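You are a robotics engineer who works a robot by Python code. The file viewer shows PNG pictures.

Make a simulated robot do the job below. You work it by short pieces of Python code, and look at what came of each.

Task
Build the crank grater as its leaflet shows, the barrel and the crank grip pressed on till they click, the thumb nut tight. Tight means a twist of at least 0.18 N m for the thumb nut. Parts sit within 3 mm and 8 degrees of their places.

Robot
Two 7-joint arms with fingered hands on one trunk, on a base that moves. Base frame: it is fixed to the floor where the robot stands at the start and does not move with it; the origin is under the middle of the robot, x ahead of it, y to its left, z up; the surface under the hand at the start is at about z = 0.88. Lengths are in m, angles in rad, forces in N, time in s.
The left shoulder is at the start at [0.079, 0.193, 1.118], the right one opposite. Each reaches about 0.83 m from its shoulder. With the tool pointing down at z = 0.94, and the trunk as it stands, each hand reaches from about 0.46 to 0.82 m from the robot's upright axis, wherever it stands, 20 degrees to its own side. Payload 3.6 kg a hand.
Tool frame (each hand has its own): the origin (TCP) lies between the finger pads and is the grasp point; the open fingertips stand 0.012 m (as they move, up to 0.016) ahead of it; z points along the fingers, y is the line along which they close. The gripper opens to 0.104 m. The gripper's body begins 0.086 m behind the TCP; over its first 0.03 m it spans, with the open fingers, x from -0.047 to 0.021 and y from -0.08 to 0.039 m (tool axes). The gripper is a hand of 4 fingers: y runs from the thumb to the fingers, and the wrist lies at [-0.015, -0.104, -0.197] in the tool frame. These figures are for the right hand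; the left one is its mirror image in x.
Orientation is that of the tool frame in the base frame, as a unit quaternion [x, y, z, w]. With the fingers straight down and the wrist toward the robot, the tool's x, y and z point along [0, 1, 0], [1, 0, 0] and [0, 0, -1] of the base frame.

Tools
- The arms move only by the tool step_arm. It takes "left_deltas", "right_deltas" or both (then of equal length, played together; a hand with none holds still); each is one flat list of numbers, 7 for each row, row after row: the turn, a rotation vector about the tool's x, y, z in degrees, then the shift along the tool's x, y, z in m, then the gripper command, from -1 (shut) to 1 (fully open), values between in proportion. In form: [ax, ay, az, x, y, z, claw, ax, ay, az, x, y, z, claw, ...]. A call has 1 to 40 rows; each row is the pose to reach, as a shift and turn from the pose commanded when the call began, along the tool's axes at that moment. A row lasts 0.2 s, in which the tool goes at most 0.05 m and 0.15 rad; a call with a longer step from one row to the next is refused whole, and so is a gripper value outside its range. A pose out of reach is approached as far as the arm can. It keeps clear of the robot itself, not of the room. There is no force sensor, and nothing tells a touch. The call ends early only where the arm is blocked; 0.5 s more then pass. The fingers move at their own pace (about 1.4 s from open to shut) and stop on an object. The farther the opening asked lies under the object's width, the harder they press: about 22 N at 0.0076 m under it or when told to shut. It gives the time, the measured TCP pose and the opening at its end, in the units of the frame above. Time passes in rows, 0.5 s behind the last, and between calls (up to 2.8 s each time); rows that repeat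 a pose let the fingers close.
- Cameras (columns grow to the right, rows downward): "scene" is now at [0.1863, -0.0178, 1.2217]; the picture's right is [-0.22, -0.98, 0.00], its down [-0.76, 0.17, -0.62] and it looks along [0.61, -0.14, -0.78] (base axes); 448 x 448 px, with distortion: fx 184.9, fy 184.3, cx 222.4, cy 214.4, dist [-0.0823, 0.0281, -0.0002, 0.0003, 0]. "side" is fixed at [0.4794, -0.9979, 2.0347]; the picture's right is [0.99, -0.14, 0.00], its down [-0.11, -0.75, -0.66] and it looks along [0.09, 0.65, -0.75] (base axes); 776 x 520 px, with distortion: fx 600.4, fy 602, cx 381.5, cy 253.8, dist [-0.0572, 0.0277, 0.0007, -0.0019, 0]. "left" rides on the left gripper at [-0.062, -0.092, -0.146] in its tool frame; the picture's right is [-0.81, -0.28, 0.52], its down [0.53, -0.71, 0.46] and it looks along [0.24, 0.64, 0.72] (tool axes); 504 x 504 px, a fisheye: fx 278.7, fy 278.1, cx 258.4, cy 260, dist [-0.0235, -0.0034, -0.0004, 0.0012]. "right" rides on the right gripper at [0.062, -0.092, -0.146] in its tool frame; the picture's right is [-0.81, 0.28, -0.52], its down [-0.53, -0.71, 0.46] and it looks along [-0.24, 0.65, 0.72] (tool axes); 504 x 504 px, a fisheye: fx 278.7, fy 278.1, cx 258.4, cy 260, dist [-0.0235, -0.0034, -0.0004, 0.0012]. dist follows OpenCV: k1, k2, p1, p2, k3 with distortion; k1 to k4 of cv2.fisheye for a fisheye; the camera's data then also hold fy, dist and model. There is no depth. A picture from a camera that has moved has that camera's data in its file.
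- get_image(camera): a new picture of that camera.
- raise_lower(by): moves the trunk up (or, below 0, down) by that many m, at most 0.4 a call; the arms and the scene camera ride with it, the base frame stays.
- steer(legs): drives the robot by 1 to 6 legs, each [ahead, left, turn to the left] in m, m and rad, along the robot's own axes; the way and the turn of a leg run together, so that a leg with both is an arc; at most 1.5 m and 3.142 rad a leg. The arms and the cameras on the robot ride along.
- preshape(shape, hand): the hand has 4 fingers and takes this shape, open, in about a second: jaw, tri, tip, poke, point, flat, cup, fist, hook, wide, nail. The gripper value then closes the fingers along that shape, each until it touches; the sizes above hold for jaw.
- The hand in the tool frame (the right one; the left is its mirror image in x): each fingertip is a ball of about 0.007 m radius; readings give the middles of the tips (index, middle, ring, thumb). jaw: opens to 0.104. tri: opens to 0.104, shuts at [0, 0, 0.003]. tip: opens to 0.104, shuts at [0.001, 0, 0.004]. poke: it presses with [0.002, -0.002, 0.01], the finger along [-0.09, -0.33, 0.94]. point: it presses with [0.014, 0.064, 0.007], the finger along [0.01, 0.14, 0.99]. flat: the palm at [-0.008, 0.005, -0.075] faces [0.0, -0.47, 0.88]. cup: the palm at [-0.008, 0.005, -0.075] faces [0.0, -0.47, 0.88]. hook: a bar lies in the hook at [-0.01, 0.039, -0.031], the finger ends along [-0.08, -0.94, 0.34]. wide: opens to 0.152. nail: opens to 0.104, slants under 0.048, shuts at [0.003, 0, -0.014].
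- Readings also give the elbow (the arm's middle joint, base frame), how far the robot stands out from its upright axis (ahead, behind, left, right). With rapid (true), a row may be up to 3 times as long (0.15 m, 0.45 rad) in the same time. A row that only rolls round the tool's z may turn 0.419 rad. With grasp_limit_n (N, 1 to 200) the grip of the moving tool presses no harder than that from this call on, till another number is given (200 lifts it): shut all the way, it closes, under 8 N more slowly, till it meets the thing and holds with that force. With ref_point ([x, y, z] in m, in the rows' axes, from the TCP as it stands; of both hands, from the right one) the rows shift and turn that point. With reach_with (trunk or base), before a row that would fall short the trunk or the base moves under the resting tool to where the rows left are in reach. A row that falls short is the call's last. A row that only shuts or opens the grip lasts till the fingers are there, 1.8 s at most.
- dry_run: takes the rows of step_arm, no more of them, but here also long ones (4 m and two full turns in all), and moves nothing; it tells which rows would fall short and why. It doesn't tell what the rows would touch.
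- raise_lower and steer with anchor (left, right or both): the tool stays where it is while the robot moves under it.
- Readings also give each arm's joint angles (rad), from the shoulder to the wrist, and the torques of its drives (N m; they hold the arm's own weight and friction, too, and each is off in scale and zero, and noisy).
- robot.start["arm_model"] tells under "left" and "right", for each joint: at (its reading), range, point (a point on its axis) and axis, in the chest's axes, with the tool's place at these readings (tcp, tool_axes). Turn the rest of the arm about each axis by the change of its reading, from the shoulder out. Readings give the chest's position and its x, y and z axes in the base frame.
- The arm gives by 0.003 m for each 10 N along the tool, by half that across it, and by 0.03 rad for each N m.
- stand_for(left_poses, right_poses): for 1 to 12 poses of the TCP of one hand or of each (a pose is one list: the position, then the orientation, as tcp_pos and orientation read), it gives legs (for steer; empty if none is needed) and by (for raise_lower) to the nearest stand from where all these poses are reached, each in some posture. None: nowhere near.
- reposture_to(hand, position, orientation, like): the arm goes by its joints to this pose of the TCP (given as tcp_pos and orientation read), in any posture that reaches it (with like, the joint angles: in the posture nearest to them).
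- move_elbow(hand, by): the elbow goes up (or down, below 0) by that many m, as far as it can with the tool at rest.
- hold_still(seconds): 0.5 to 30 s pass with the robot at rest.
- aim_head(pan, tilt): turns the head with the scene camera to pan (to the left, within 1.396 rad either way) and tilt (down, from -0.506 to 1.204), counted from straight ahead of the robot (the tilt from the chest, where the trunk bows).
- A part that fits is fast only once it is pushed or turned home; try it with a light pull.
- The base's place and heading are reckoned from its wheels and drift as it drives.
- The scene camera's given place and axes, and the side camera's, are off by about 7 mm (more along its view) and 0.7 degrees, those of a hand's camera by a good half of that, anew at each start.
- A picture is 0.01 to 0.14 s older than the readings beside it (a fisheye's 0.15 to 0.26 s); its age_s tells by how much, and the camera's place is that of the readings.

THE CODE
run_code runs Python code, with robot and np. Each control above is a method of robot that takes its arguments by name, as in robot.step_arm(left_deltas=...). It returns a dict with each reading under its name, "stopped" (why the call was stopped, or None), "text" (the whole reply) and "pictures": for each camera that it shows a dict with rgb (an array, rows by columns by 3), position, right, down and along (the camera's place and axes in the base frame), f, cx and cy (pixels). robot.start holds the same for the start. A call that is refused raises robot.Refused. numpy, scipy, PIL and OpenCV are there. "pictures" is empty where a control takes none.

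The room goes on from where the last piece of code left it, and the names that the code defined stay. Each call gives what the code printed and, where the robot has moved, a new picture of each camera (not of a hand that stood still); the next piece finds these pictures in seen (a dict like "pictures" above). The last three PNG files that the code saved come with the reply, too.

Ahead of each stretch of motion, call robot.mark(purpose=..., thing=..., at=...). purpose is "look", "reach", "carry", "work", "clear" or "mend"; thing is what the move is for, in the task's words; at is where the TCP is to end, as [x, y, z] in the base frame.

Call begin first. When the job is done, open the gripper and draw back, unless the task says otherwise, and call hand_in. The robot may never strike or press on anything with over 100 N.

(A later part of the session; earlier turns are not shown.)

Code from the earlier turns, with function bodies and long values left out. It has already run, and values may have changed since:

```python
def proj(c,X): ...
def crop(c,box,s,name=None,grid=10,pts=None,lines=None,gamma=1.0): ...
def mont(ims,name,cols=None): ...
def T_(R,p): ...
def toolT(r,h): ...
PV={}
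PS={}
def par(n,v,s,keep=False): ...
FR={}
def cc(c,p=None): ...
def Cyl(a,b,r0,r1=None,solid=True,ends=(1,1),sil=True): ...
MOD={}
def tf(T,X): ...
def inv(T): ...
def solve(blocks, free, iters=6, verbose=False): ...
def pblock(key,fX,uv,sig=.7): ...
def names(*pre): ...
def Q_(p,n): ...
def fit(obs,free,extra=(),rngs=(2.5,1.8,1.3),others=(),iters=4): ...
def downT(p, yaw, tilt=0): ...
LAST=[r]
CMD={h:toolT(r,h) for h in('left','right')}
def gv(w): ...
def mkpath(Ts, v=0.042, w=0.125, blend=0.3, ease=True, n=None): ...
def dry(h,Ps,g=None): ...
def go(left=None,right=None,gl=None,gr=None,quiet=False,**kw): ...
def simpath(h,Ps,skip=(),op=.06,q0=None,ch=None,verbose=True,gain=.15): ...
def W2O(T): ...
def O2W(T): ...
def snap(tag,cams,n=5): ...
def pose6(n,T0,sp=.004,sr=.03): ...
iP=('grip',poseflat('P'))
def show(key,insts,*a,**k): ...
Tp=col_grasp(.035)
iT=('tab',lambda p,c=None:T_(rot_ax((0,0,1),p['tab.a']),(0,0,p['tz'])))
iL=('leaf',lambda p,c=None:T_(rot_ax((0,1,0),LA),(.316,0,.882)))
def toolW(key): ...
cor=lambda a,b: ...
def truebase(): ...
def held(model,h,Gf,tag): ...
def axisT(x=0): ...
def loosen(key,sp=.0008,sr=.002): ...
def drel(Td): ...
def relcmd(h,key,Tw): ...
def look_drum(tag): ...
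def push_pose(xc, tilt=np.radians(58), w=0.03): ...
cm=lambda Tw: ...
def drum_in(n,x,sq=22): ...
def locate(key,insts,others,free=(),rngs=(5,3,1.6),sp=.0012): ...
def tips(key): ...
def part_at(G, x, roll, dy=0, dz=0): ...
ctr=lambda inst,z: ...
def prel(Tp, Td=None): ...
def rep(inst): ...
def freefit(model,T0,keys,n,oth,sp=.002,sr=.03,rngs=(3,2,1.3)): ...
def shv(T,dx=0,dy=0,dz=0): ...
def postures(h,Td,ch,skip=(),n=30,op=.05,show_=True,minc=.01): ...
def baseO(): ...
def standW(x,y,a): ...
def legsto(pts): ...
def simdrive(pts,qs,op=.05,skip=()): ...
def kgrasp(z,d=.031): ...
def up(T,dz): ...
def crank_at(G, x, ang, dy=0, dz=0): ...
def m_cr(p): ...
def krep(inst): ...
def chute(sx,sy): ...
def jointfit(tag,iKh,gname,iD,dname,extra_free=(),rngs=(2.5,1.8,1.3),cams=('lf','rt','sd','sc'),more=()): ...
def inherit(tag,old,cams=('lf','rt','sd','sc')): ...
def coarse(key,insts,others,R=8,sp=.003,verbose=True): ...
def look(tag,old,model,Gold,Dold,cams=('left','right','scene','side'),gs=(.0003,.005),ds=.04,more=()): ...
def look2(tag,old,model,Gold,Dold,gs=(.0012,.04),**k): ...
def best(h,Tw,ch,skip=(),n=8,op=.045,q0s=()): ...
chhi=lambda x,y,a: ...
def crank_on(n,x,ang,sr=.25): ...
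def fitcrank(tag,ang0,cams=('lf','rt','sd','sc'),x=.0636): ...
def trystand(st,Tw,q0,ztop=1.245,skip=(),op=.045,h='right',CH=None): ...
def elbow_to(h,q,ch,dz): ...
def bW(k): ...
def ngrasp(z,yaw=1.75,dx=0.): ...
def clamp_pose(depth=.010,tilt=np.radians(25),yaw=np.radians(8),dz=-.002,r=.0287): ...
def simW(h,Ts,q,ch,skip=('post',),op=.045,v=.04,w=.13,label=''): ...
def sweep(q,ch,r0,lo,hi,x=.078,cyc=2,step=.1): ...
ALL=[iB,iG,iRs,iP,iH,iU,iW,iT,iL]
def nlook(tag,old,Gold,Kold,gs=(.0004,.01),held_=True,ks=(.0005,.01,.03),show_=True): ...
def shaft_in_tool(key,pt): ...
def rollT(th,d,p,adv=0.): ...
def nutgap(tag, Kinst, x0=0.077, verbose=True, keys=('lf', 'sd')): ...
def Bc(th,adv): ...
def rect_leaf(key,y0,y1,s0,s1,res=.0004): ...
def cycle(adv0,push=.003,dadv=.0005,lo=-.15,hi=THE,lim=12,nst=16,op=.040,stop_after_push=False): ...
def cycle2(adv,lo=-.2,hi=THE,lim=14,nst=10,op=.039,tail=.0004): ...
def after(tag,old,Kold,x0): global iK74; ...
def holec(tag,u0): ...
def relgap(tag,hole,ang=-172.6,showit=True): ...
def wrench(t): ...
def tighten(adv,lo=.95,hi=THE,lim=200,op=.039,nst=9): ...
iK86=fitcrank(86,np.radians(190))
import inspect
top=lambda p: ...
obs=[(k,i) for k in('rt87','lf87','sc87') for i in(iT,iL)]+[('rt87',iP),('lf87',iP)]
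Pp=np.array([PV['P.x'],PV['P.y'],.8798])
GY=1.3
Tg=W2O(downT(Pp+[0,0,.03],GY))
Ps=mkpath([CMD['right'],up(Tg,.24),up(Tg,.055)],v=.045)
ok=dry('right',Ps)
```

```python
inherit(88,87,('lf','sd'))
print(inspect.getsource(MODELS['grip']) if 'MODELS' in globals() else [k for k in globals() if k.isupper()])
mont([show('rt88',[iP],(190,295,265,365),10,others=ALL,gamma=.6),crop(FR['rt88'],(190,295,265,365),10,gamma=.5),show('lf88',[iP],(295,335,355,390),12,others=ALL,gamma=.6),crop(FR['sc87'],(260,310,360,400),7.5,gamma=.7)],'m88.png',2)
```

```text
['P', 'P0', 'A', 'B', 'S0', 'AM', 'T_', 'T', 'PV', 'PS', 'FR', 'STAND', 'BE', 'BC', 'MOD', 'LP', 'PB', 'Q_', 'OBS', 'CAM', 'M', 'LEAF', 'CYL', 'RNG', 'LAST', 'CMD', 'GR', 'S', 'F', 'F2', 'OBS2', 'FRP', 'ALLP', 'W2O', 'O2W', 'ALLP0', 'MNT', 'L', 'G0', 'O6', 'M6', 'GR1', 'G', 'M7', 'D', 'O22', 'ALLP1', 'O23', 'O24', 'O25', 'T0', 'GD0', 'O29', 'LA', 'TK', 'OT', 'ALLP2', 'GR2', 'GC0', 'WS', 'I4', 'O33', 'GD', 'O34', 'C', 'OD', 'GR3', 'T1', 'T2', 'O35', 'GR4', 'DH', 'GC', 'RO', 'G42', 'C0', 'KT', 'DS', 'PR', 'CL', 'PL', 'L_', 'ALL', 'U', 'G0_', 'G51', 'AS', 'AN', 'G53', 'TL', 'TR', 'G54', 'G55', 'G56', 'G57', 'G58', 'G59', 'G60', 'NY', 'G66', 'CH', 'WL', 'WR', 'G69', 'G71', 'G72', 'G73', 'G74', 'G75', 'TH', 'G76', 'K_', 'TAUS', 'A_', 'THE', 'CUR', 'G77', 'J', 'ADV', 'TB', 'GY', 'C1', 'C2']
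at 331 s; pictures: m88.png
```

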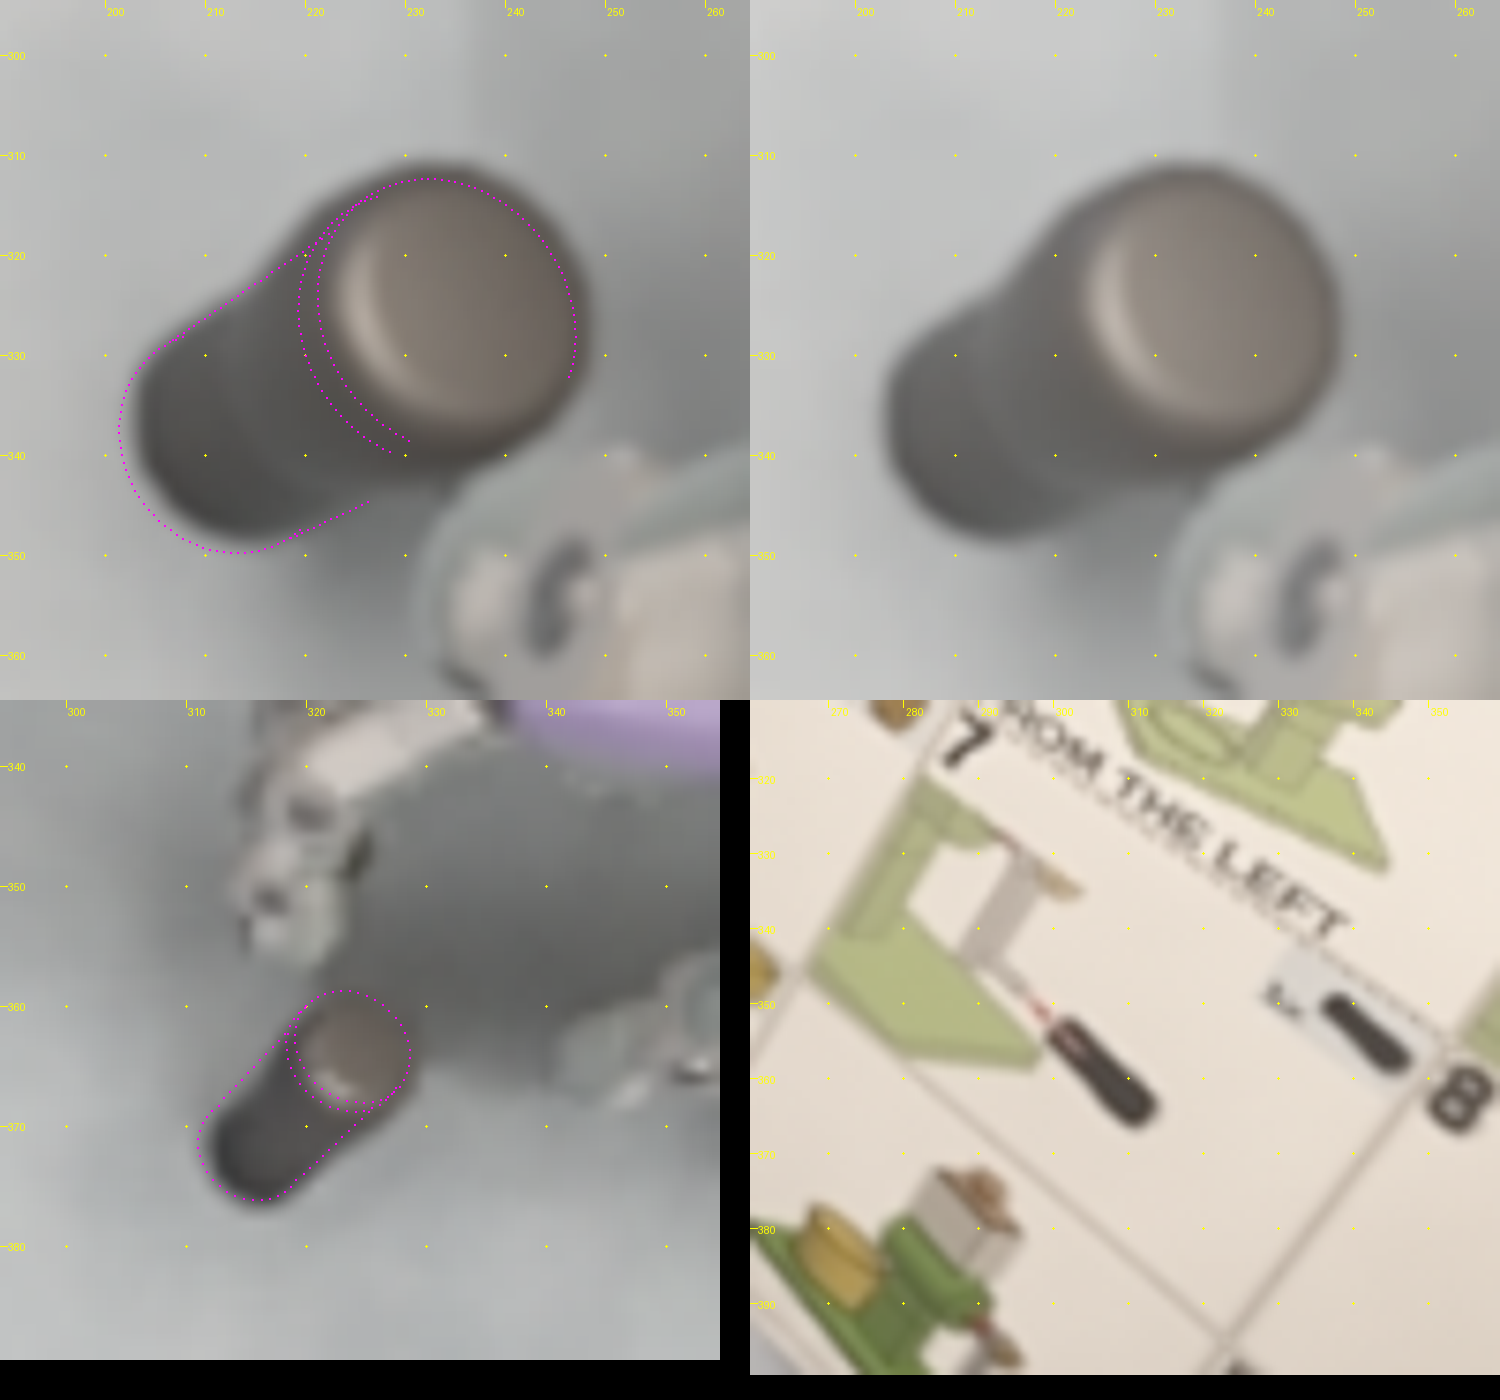

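```python
for n,v,s in(('r',.0098,.001),('h0',.021,.003),('r1',.0120,.001),('h1',.040,.003),('r2',.0098,.001),('h',.046,.002)): par('g2.'+n,v,s)
MOD['g2']=lambda p:(lambda q:[Cyl((0,0,0),(0,0,q('h0')),q('r'),ends=(1,0)),Cyl((0,0,q('h0')),(0,0,q('h1')),q('r'),q('r1'),ends=(0,1)),Cyl((0,0,q('h1')),(0,0,q('h')),q('r1'),q('r2'),ends=(0,1))])(Q_(p,'g2'))
iP2=('g2',iP[1]);ALL=[iP2 if i is iP else i for i in ALL]
FR['rt88']['mask']=[[(229,352),(234,343),(243,338),(275,335),(275,375),(229,375)]]+FR['rt88']['mask'][:1]
loosen('rt88',.002,.002);loosen('lf88',.0015,.003)
obs=[('rt88',iP2),('rt88',iT),('lf88',iP2),('lf88',iT),('rt87',iP2),('lf87',iP2),('sd87',iP2)]
sg,M=fit(obs,names('rt88')+names('lf88')+['P.x','P.y']+names('g2'),rngs=(2.5,1.8,1.3),others=ALL)
print({n:round(PV[n],4) for n in names('g2')+['P.x','P.y']+names('rt88')})
Tp=iP2[1](PV);print('grip in tool',(inv(toolW('rt88'))@Tp)[:3,3].round(4));print(LAST[0]['right_fingertips'])
print(tf(inv(toolT(LAST[0],'right')),np.array(LAST[0]['right_fingertips'])).round(4) if np.abs(np.array(LAST[0]['right_fingertips'])).max()>.3 else '')
mont([show('rt88',[iP2],(190,295,265,365),10,others=ALL,gamma=.6),show('lf88',[iP2],(295,335,355,390),12,others=ALL,gamma=.6)],'m88.png',2)
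```

```text
{'g2.r': np.float64(0.0105), 'g2.h0': np.float64(0.0205), 'g2.r1': np.float64(0.0123), 'g2.h1': np.float64(0.0411), 'g2.r2': np.float64(0.0106), 'g2.h': np.float64(0.0452), 'P.x': np.float64(0.6582), 'P.y': np.float64(0.2603), 'rt88.r0': np.float64(-0.001), 'rt88.t0': np.float64(-0.0015), 'rt88.r1': np.float64(-0.0002), 'rt88.t1': np.float64(0.0016), 'rt88.r2': np.float64(-0.001), 'rt88.t2': np.float64(0.0011)}
Traceback (most recent call last):
  File "code184", line 9, in <module>
    Tp=iP2[1](PV);print('grip in tool',(inv(toolW('rt88'))@Tp)[:3,3].round(4));print(LAST[0]['right_fingertips'])
TypeError: poseflat.<locals>.<lambda>() missing 1 required positional argument: 'c'
at 331 s; pictures: none, as the robot has not moved
```

```python
Tp=iP2[1](PV,None);print('grip in tool',(inv(toolW('rt88'))@Tp)[:3,3].round(4));print(LAST[0]['right_fingertips'])
print('tool seen',toolW('rt88')[:3,3].round(4),'read',O2W(FR['rt88']['tool']['right'])[:3,3].round(4),'cmd',O2W(CMD['right'])[:3,3].round(4))
mont([show('rt88',[iP2],(190,295,265,365),10,others=ALL,gamma=.6),show('lf88',[iP2],(295,335,355,390),12,others=ALL,gamma=.6)],'m88.png',2)
for n in('G42','G66','G69','GC','GC0'):
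    g=globals()[n];print(n,(g(PV) if callable(g) else g)[:3,3].round(4))
```

```text
grip in tool [-0.0016  0.0009  0.0813]
[[0.0088, 0.0277, 0.0047], [-0.0094, 0.0272, 0.0034], [-0.0251, -0.0072, -0.0563], [-0.0001, -0.0289, 0.003]]
tool seen [0.6565 0.2599 0.9611] read [0.6568 0.2609 0.9635] cmd [0.6583 0.2607 0.9648]
G42 [0.0044 0.0002 0.0133]
G66 [-0.0004 -0.0009  0.0127]
G69 [ 0.0001 -0.0013  0.0118]
GC [ 0.0048 -0.0003  0.0115]
GC0 [ 0.0012 -0.001   0.0127]
at 331 s; pictures: m88.png
```

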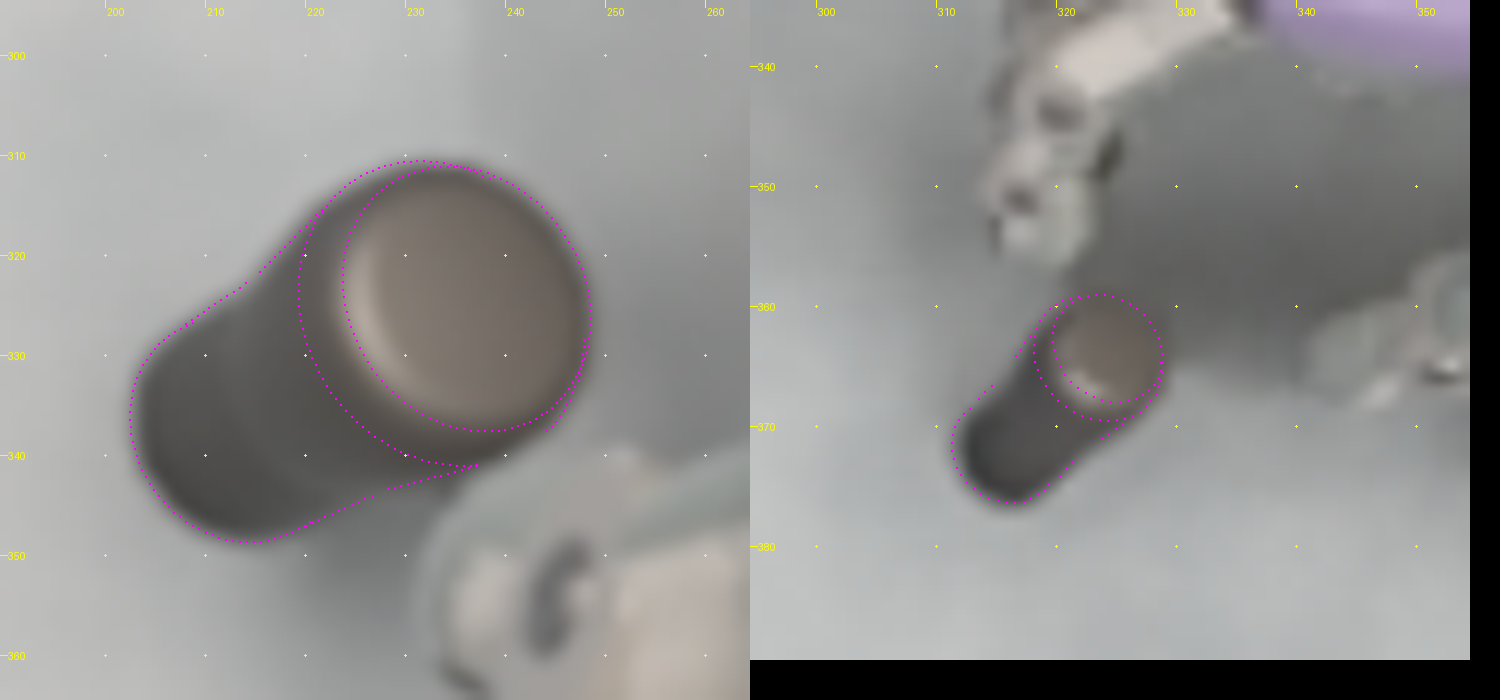

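```python
Pp=np.array([PV['P.x'],PV['P.y'],.8798])
Tg=relcmd('right','rt88',downT(Pp+[0,0,.030],GY))
Ps=mkpath([CMD['right'],up(Tg,.03),Tg],v=.02);simpath('right',Ps,gain=0,op=.045,skip=('grip',))
m=go(right=Ps+[Tg],gr=gv(.042))
snap(89,['left','right'],n=5);inherit(89,88,('lf','rt'))
FR['rt89']['mask']=FR['rt89']['mask']
mont([show('rt89',[iP2],(215,250,315,380),6,others=ALL,gamma=.6),show('lf89',[iP2],(285,335,355,400),12,others=ALL,gamma=.6)],'m89.png',2)
```

```text
right 5 rows; err 0.0 lim (0.37, 3, 3) {'leaf': (0.033, 1, 4), 'table': (0.022, 10, 4)} end q [ 2.13  0.55 -2.2   1.45  1.65 -0.41  0.21] elbow [ 0.581 -0.1    1.247]
right t 332.7 pos [0.6754, 0.2459, 0.9122] off(tool,mm) [ 1.4 -1.1  0.8] deg [0.04 0.19 0.06] w 0.0425 q [2.098, 0.564, -2.145, 1.45, 1.616, -0.443, 0.209] elb [0.5831, -0.1026, 1.2361] chest [0.1516, 0.0235, 1.2289]
at 333 s; pictures: scene, right, side, m89.png
```

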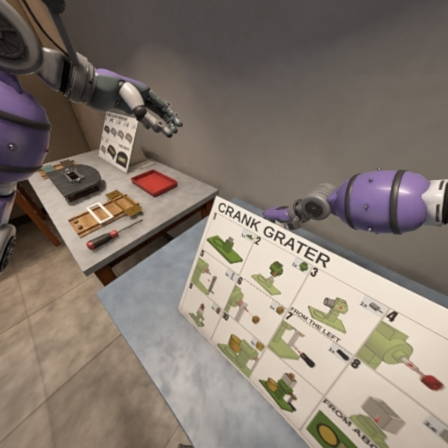

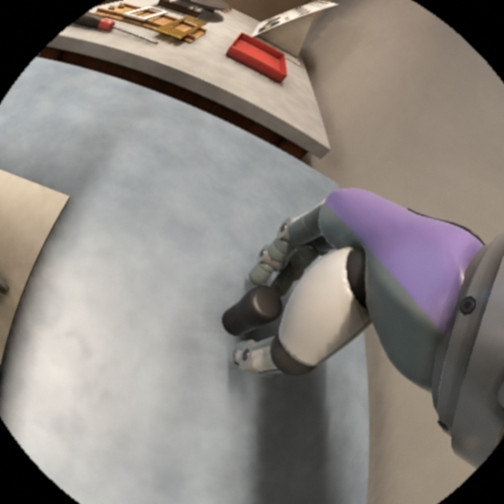

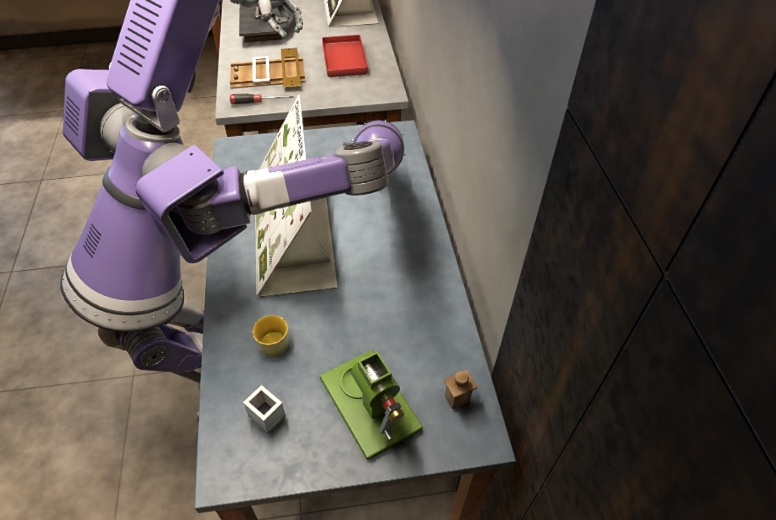

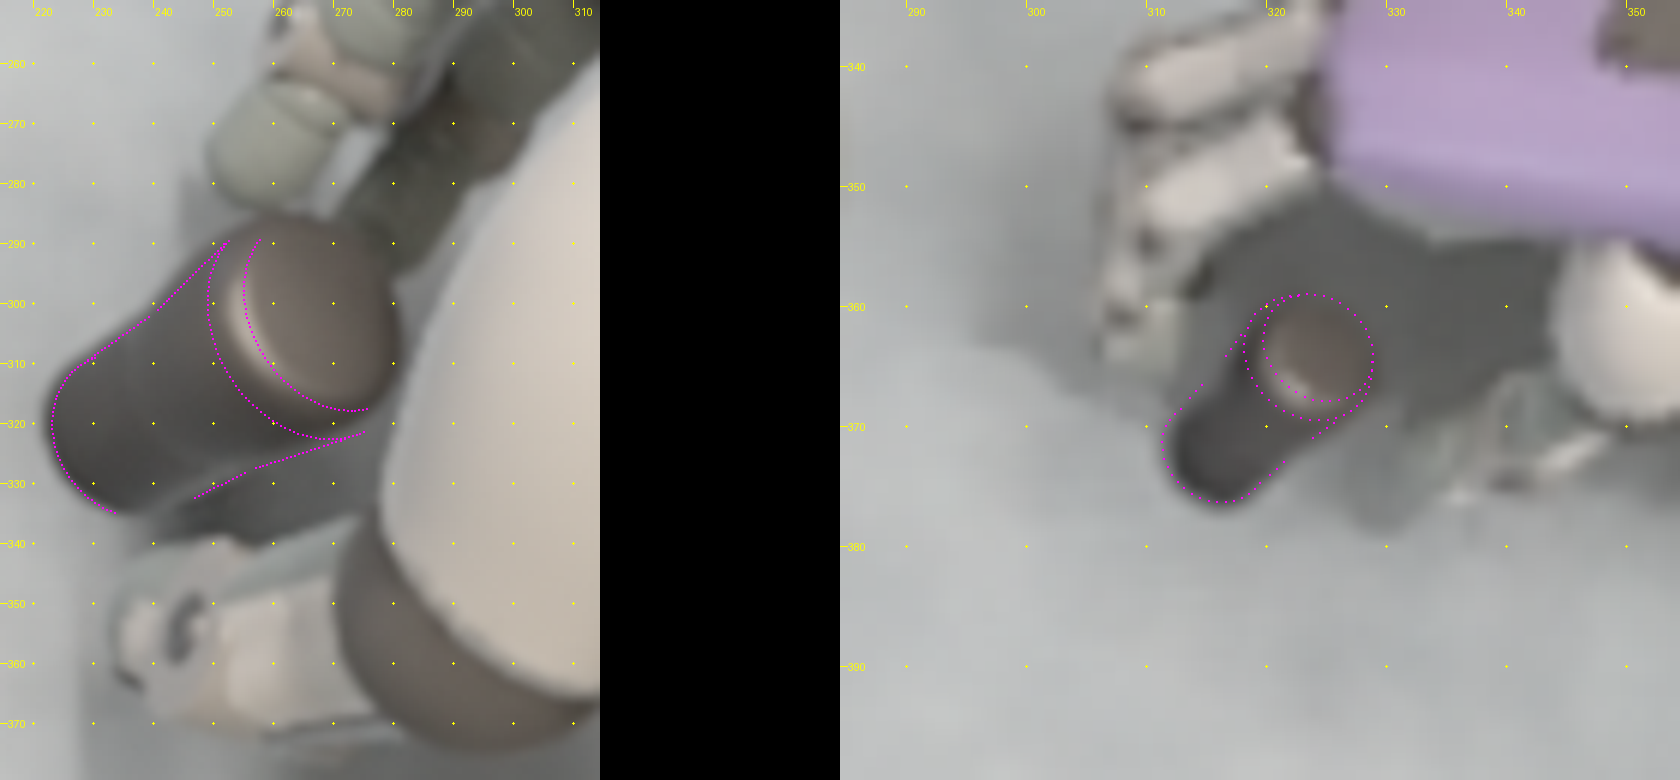

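```python
FR['rt89']['mask']=[[(258,283),(285,270),(320,255),(320,380),(228,380),(230,345),(243,337),(277,333),(283,300),(275,288)]]
loosen('rt89',.002,.002)
sg,M=fit([('rt89',iP2),('rt89',iT)],names('rt89'),rngs=(2.5,1.8,1.3),others=ALL)
print('grip in tool',(inv(toolW('rt89'))@iP2[1](PV,None))[:3,3].round(4));print(LAST[0]['right_fingertips'])
show('rt89',[iP2],(215,270,295,350),9,others=ALL,gamma=.6,name='m89.png')
```

```text
grip in tool [0.0019 0.0003 0.0327]
[[0.0088, 0.0277, 0.0047], [-0.0094, 0.0272, 0.0034], [-0.0251, -0.0072, -0.0563], [-0.0001, -0.0289, 0.003]]
at 333 s; pictures: m89.png
```

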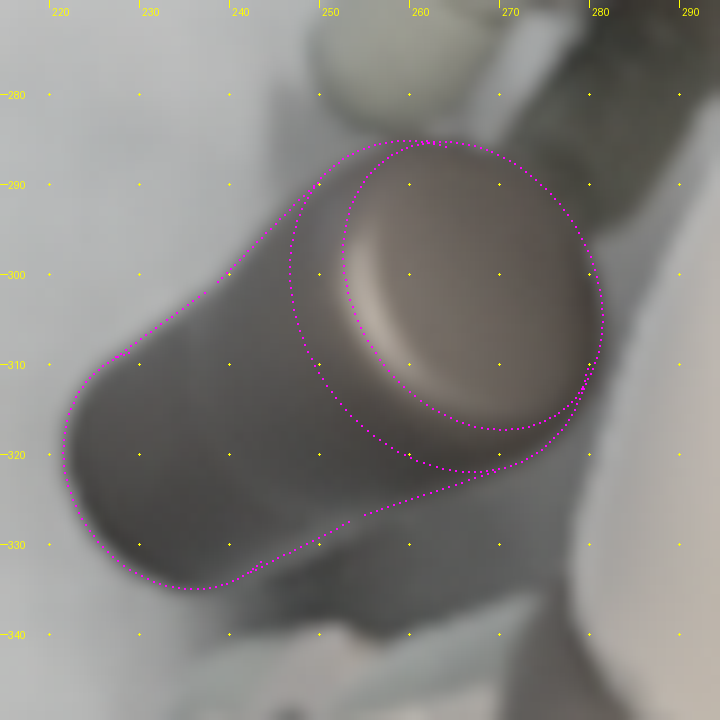

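```python
Tg2=CMD['right']@T_(np.eye(3),(.002,0,.001))
m=go(right=[Tg2]*2+[Tg2]*4,gr=[gv(.036),gv(.031),-1,-1,-1,-1],grasp_limit_n=7)
m=go(right=[Tg2]*3,gr=-1,grasp_limit_n=15)
print(m['right_fingertips'])
snap(90,['left','right'],n=5);inherit(90,89,('lf','rt'))
mont([show('rt90',[iP2],(215,250,315,380),6,others=ALL,gamma=.6),show('lf90',[iP2],(285,335,355,400),12,others=ALL,gamma=.6)],'m90.png',2)
```

```text
right t 335.4 pos [0.6758, 0.2462, 0.9115] off(tool,mm) [-0.8 -0.7  0.5] deg [0.04 0.19 0.06] w 0.0172 q [2.101, 0.564, -2.15, 1.456, 1.607, -0.442, 0.222] elb [0.5836, -0.1058, 1.2409] chest [0.1516, 0.0235, 1.2289]
right t 336.3 pos [0.6759, 0.2463, 0.9115] off(tool,mm) [-0.9 -0.6  0.5] deg [ 0.04  0.19 -0.05] w 0.0157 q [2.101, 0.564, -2.15, 1.456, 1.607, -0.442, 0.222] elb [0.5836, -0.1058, 1.2409] chest [0.1516, 0.0235, 1.2289]
[[0.0094, 0.0148, 0.004], [-0.0083, 0.0137, 0.0027], [-0.0254, -0.0033, -0.0658], [-0.0004, -0.0157, 0.0027]]
at 336 s; pictures: scene, right, side, m90.png
```

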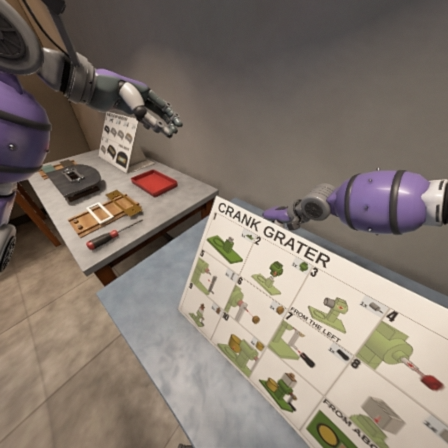

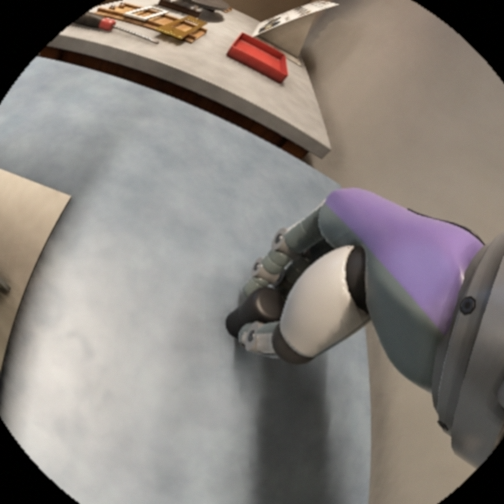

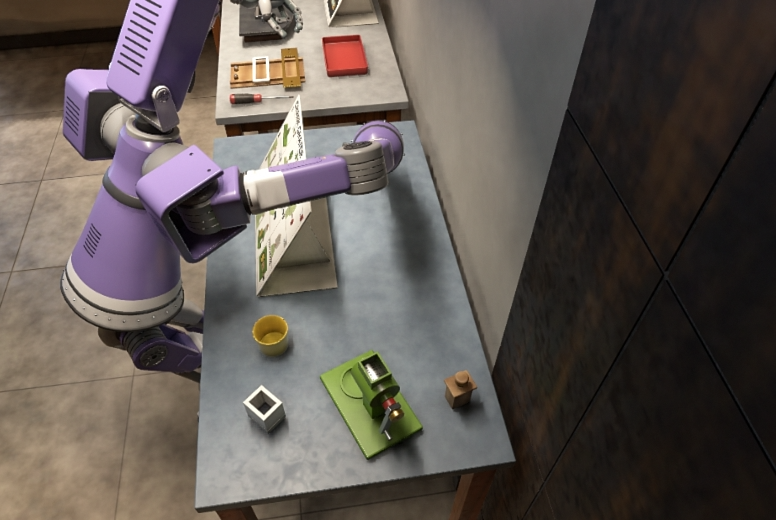

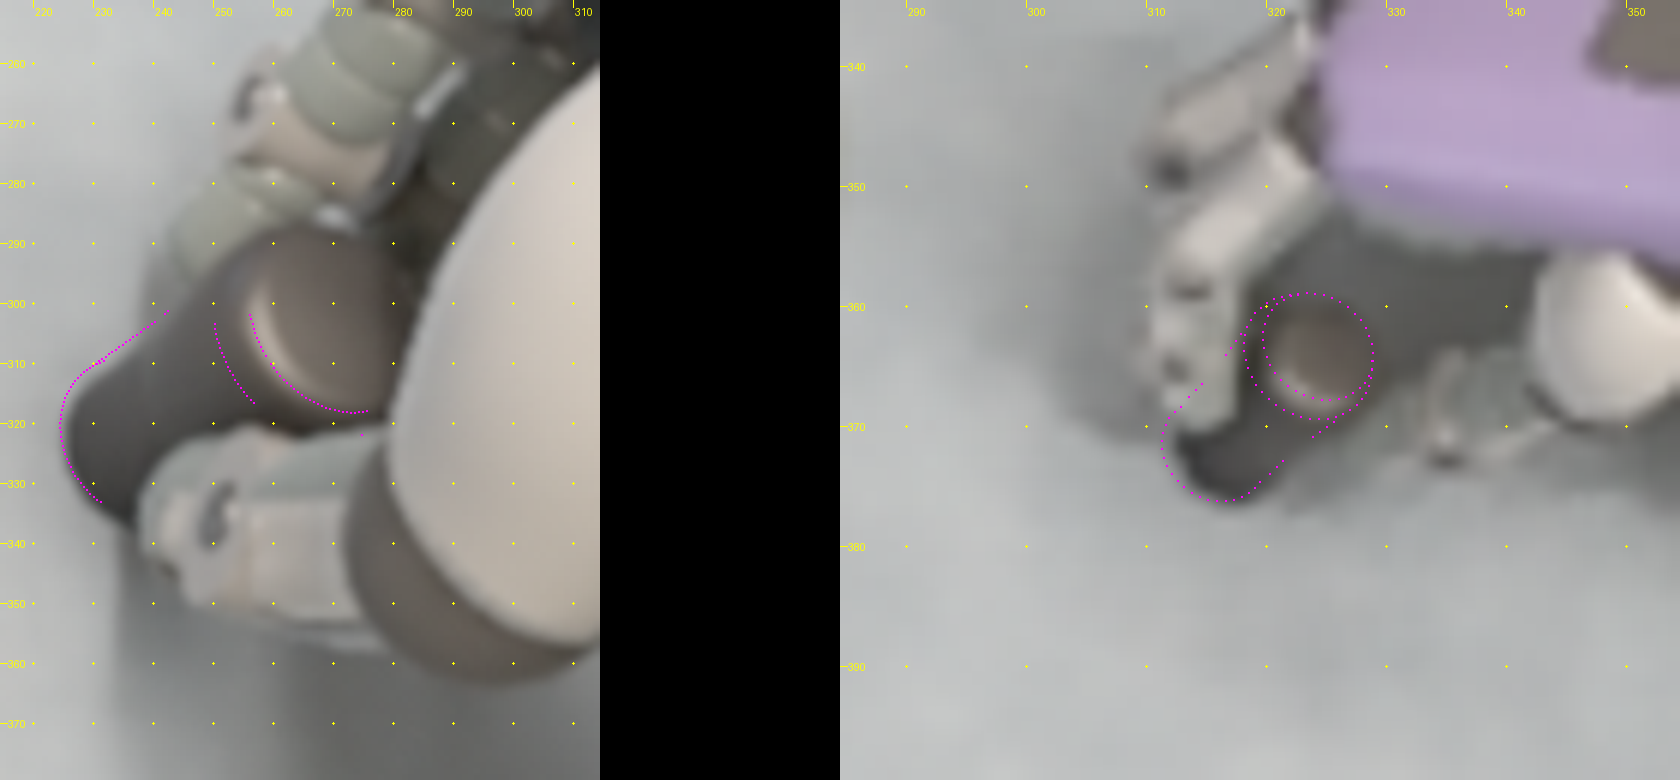

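```python
robot.mark(purpose='carry',thing='crank grip',at=[.60,-.56,.946])
T0=CMD['right'];T1=up(T0,1.265-T0[2,3])
Ps=[up(T0,.006),up(T0,.018)]+mkpath([up(T0,.018),T1],v=.045)[1:]
q=simpath('right',Ps,gain=0,op=.03,skip=('grip','table'));print(np.round(np.diff([T0[2,3]]+[p[2,3] for p in Ps]),3))
Ps=[up(T0,.006)]+mkpath([up(T0,.006),T1],v=.042);print(np.round(np.diff([T0[2,3]]+[p[2,3] for p in Ps]),3))
if dry('right',Ps):
    m=go(right=Ps);snap(91,['left','right','scene','side'],n=7)
```

```text
right 11 rows; err 0.0 lim (0.38, 1, 10) {'leaf': (0.031, 1, 0)} end q [ 2.59  0.51 -1.85  1.18  2.08 -1.17 -0.05] elbow [ 0.54  -0.108  1.38 ]
[0.006 0.012 0.052 0.04  0.04  0.04  0.04  0.04  0.04  0.028 0.012]
[0.006 0.017 0.032 0.037 0.037 0.037 0.037 0.037 0.037 0.037 0.026 0.011]
dry: every row is in reach
right t 339.2 pos [0.674, 0.2462, 1.2644] off(tool,mm) [ 0.9 -1.2  0.6] deg [-0.09  0.09 -0.05] w 0.0152 q [2.569, 0.513, -1.82, 1.189, 2.059, -1.171, -0.042] elb [0.5402, -0.1117, 1.3796] chest [0.1503, 0.0221, 1.2303]
at 339 s; pictures: scene, right, side
```

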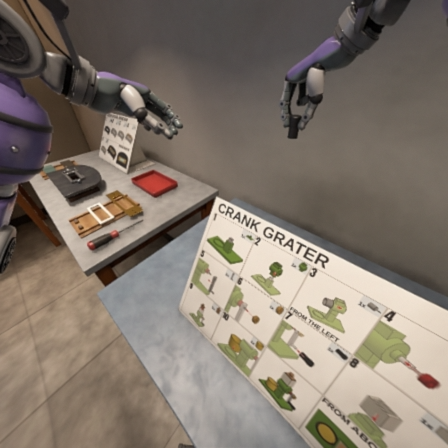

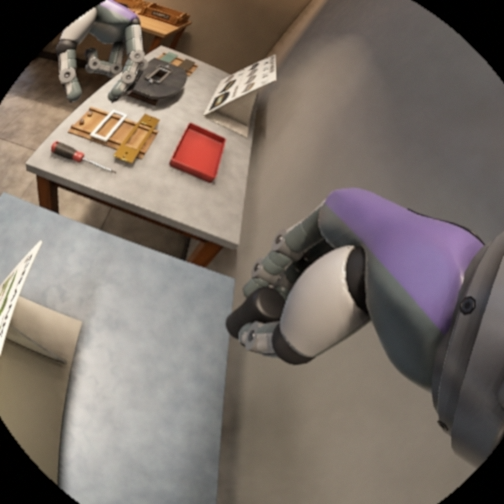

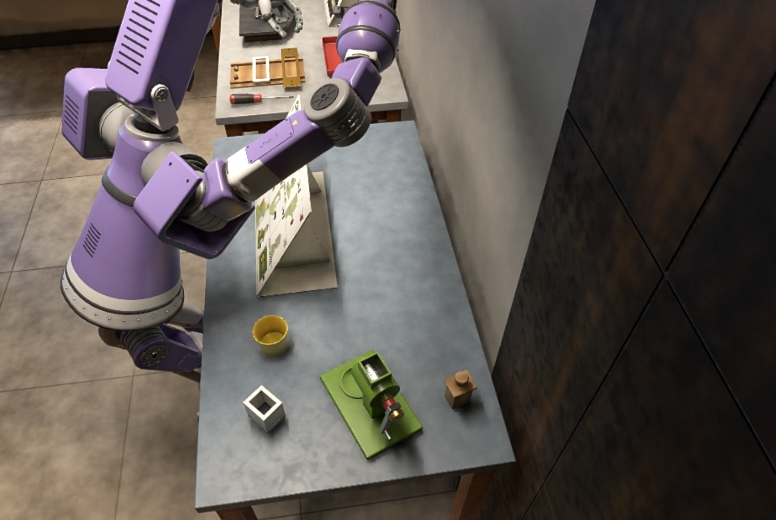

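```python
inherit(91,87,('lf','sc','sd'))
for k in('rt91','lf91','sc91'): locate(k,[iT,iL],ALL,rngs=(3,2,1.5),sp=.002)
G0=inv(toolW('rt89')@T_(np.eye(3),(.0035,0,.001)))@iP2[1](PV,None);print(G0.round(4))
Gp=pose6('G91',G0,.002,(.04,.04,.001));iPh=held('g2','right',Gp,91)
FR['rt91']['mask']=[[(247,296),(240,288),(250,262),(320,255),(320,380),(240,380),(236,338),(239,328),(247,321),(256,318),(277,319),(283,296),(270,284),(255,288)]]
mont([show('rt91',[iPh],(215,270,295,350),9,others=[iPh],gamma=.6),show('lf91',[iPh],(375,215,435,275),12,others=[iPh],gamma=.6) ,show('sc91',[iPh],(270,100,320,150),14,others=[iPh],gamma=.6),crop(FR['lf91'],(300,130,504,330),3.5)],'m91.png',2)
```

```text
[[-0.9633  0.2686  0.0025 -0.0016]
 [ 0.2686  0.9633 -0.0004  0.0003]
 [-0.0025  0.0002 -1.      0.0317]
 [ 0.      0.      0.      1.    ]]
at 339 s; pictures: m91.png
```

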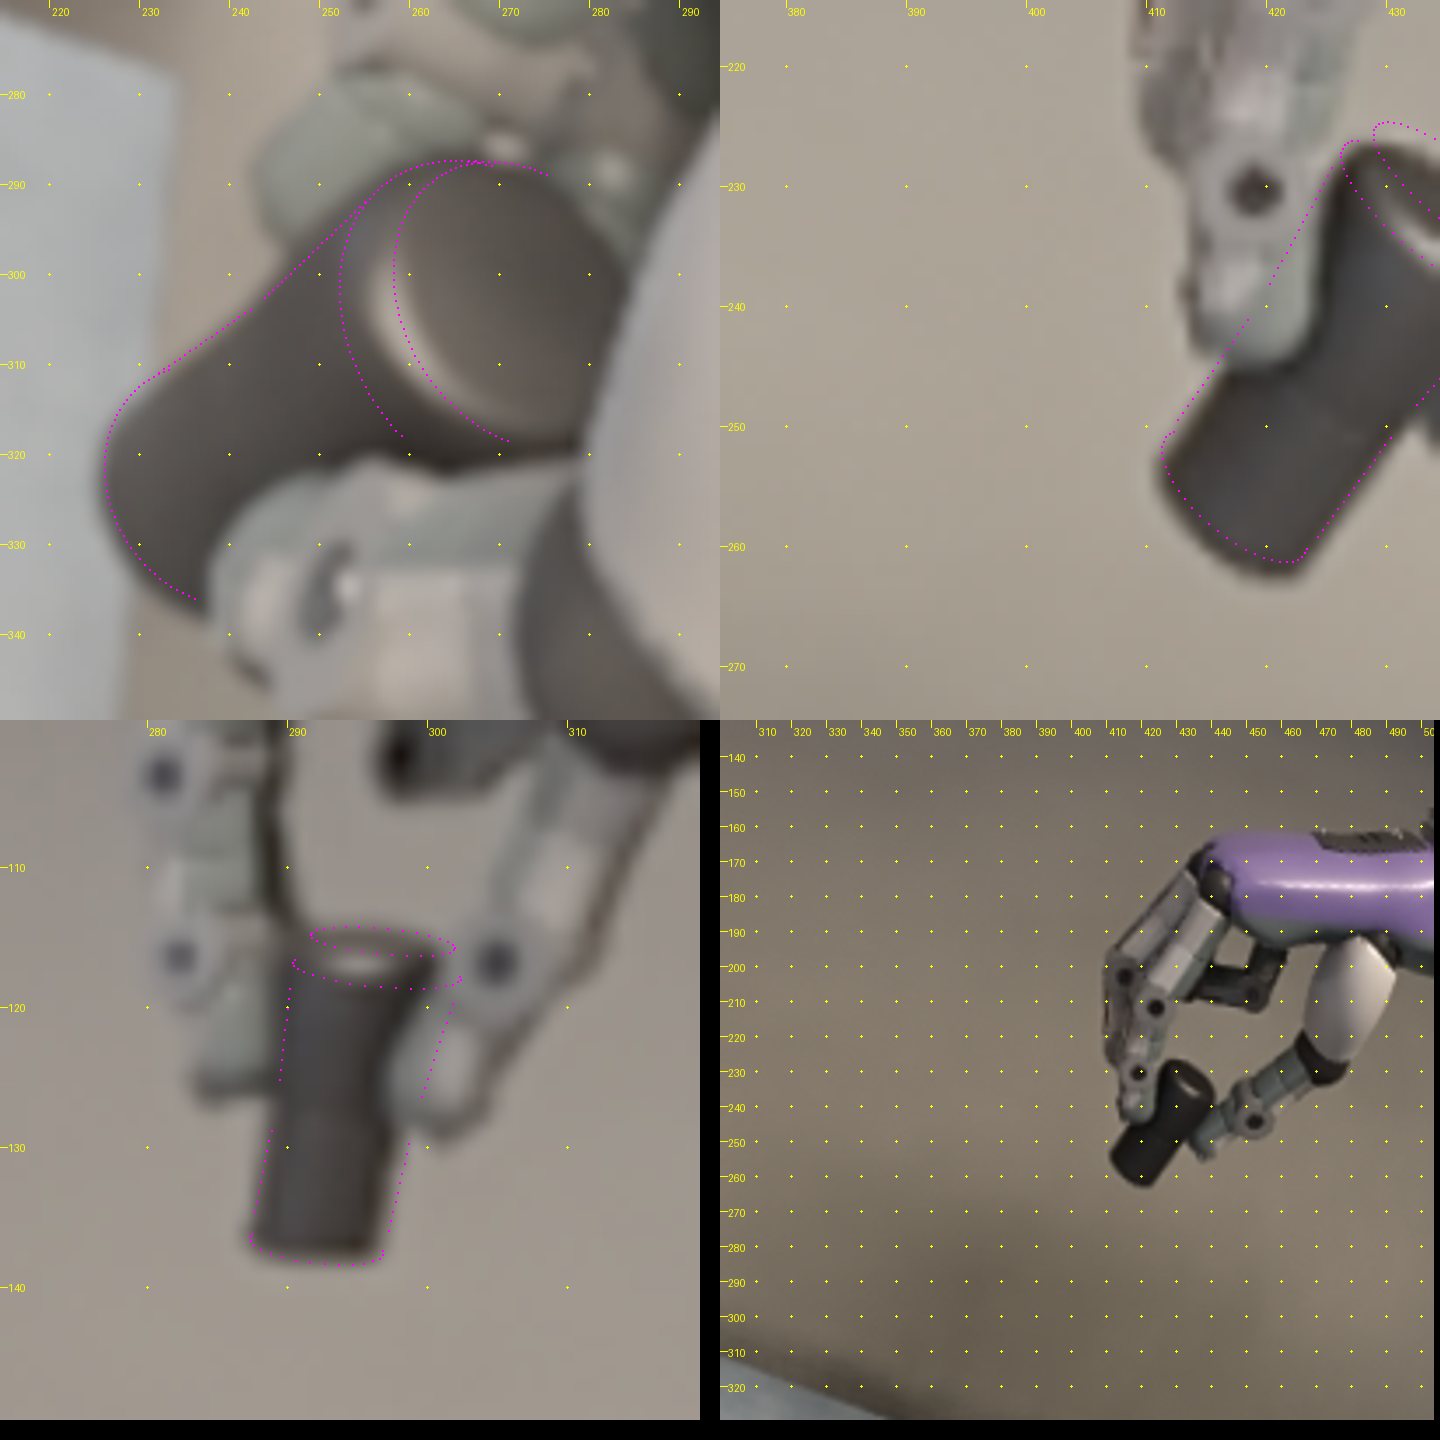

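```python
FR['lf91']['mask']=FR['lf91']['mask']+[[(408,215),(427,215),(426,228),(424.5,244),(418,247),(411,246)],[(431.5,249),(438,241),(450,235),(455,260),(432,260)]]
FR['sc91']['mask']=[[(278,100),(290.5,100),(290.5,128),(278,128)],[(300.5,118),(310,110),(312,132),(297,132),(296.5,124)]]
for k in('lf91','sc91'): loosen(k,.002,.002)
for k in('lf91','sc91'):
    for i in range(3): PS[f'{k}.t{i}']=(PV[f'{k}.t{i}'],.0015)
sg,M=fit([(k,iPh) for k in('rt91','lf91','sc91')],names('G91')+[f'{k}.t{i}' for k in('lf91','sc91') for i in range(3)],rngs=(2.5,1.8,1.3),others=[iPh])
G=Gp(PV);print(G[:3,3].round(4),np.degrees(G[:2,2]).round(2),{k:round(v,4) for k,v in sg.items()} if isinstance(sg,dict) else sg)
mont([show('rt91',[iPh],(215,270,295,350),7,others=[iPh],gamma=.6),show('lf91',[iPh],(400,215,450,270),10,others=[iPh],gamma=.6) ,show('sc91',[iPh],(270,100,320,150),11,others=[iPh],gamma=.6)],'m91.png',3)
print(krep(iK86));Tk=iK86[1](PV);print(Tk.round(4));print(tf(Tk,np.array([[PV['cr.pl'],0,PV['cr.h']],[PV['cr.pl'],0,PV['cr.ph']]])).round(4))
```

```text
[-0.0018 -0.0007  0.0324] [2.   1.85] {'lf91.t0': np.float64(0.0011), 'lf91.t1': np.float64(0.0005), 'lf91.t2': np.float64(0.0013), 'sc91.t0': np.float64(0.0009), 'sc91.t1': np.float64(0.001), 'sc91.t2': np.float64(0.0013), 'G91.r0': np.float64(0.0092), 'G91.t0': np.float64(0.0004), 'G91.r1': np.float64(0.0089), 'G91.t1': np.float64(0.0005), 'G91.r2': np.float64(0.001), 'G91.t2': np.float64(0.0008)}
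('hole', array([63.63,  0.39, -0.46]), 'tilt', array([1.77, 0.17]), 'ang', np.float64(-165.0))
[[-0.2269  0.8909  0.3935  0.576 ]
 [-0.06    0.3905 -0.9186 -0.4984]
 [-0.9721 -0.2321 -0.0352  1.0138]
 [ 0.      0.      0.      1.    ]]
[[ 0.5637 -0.5109  0.9454]
 [ 0.5714 -0.5289  0.9447]]
at 339 s; pictures: m91.png
```

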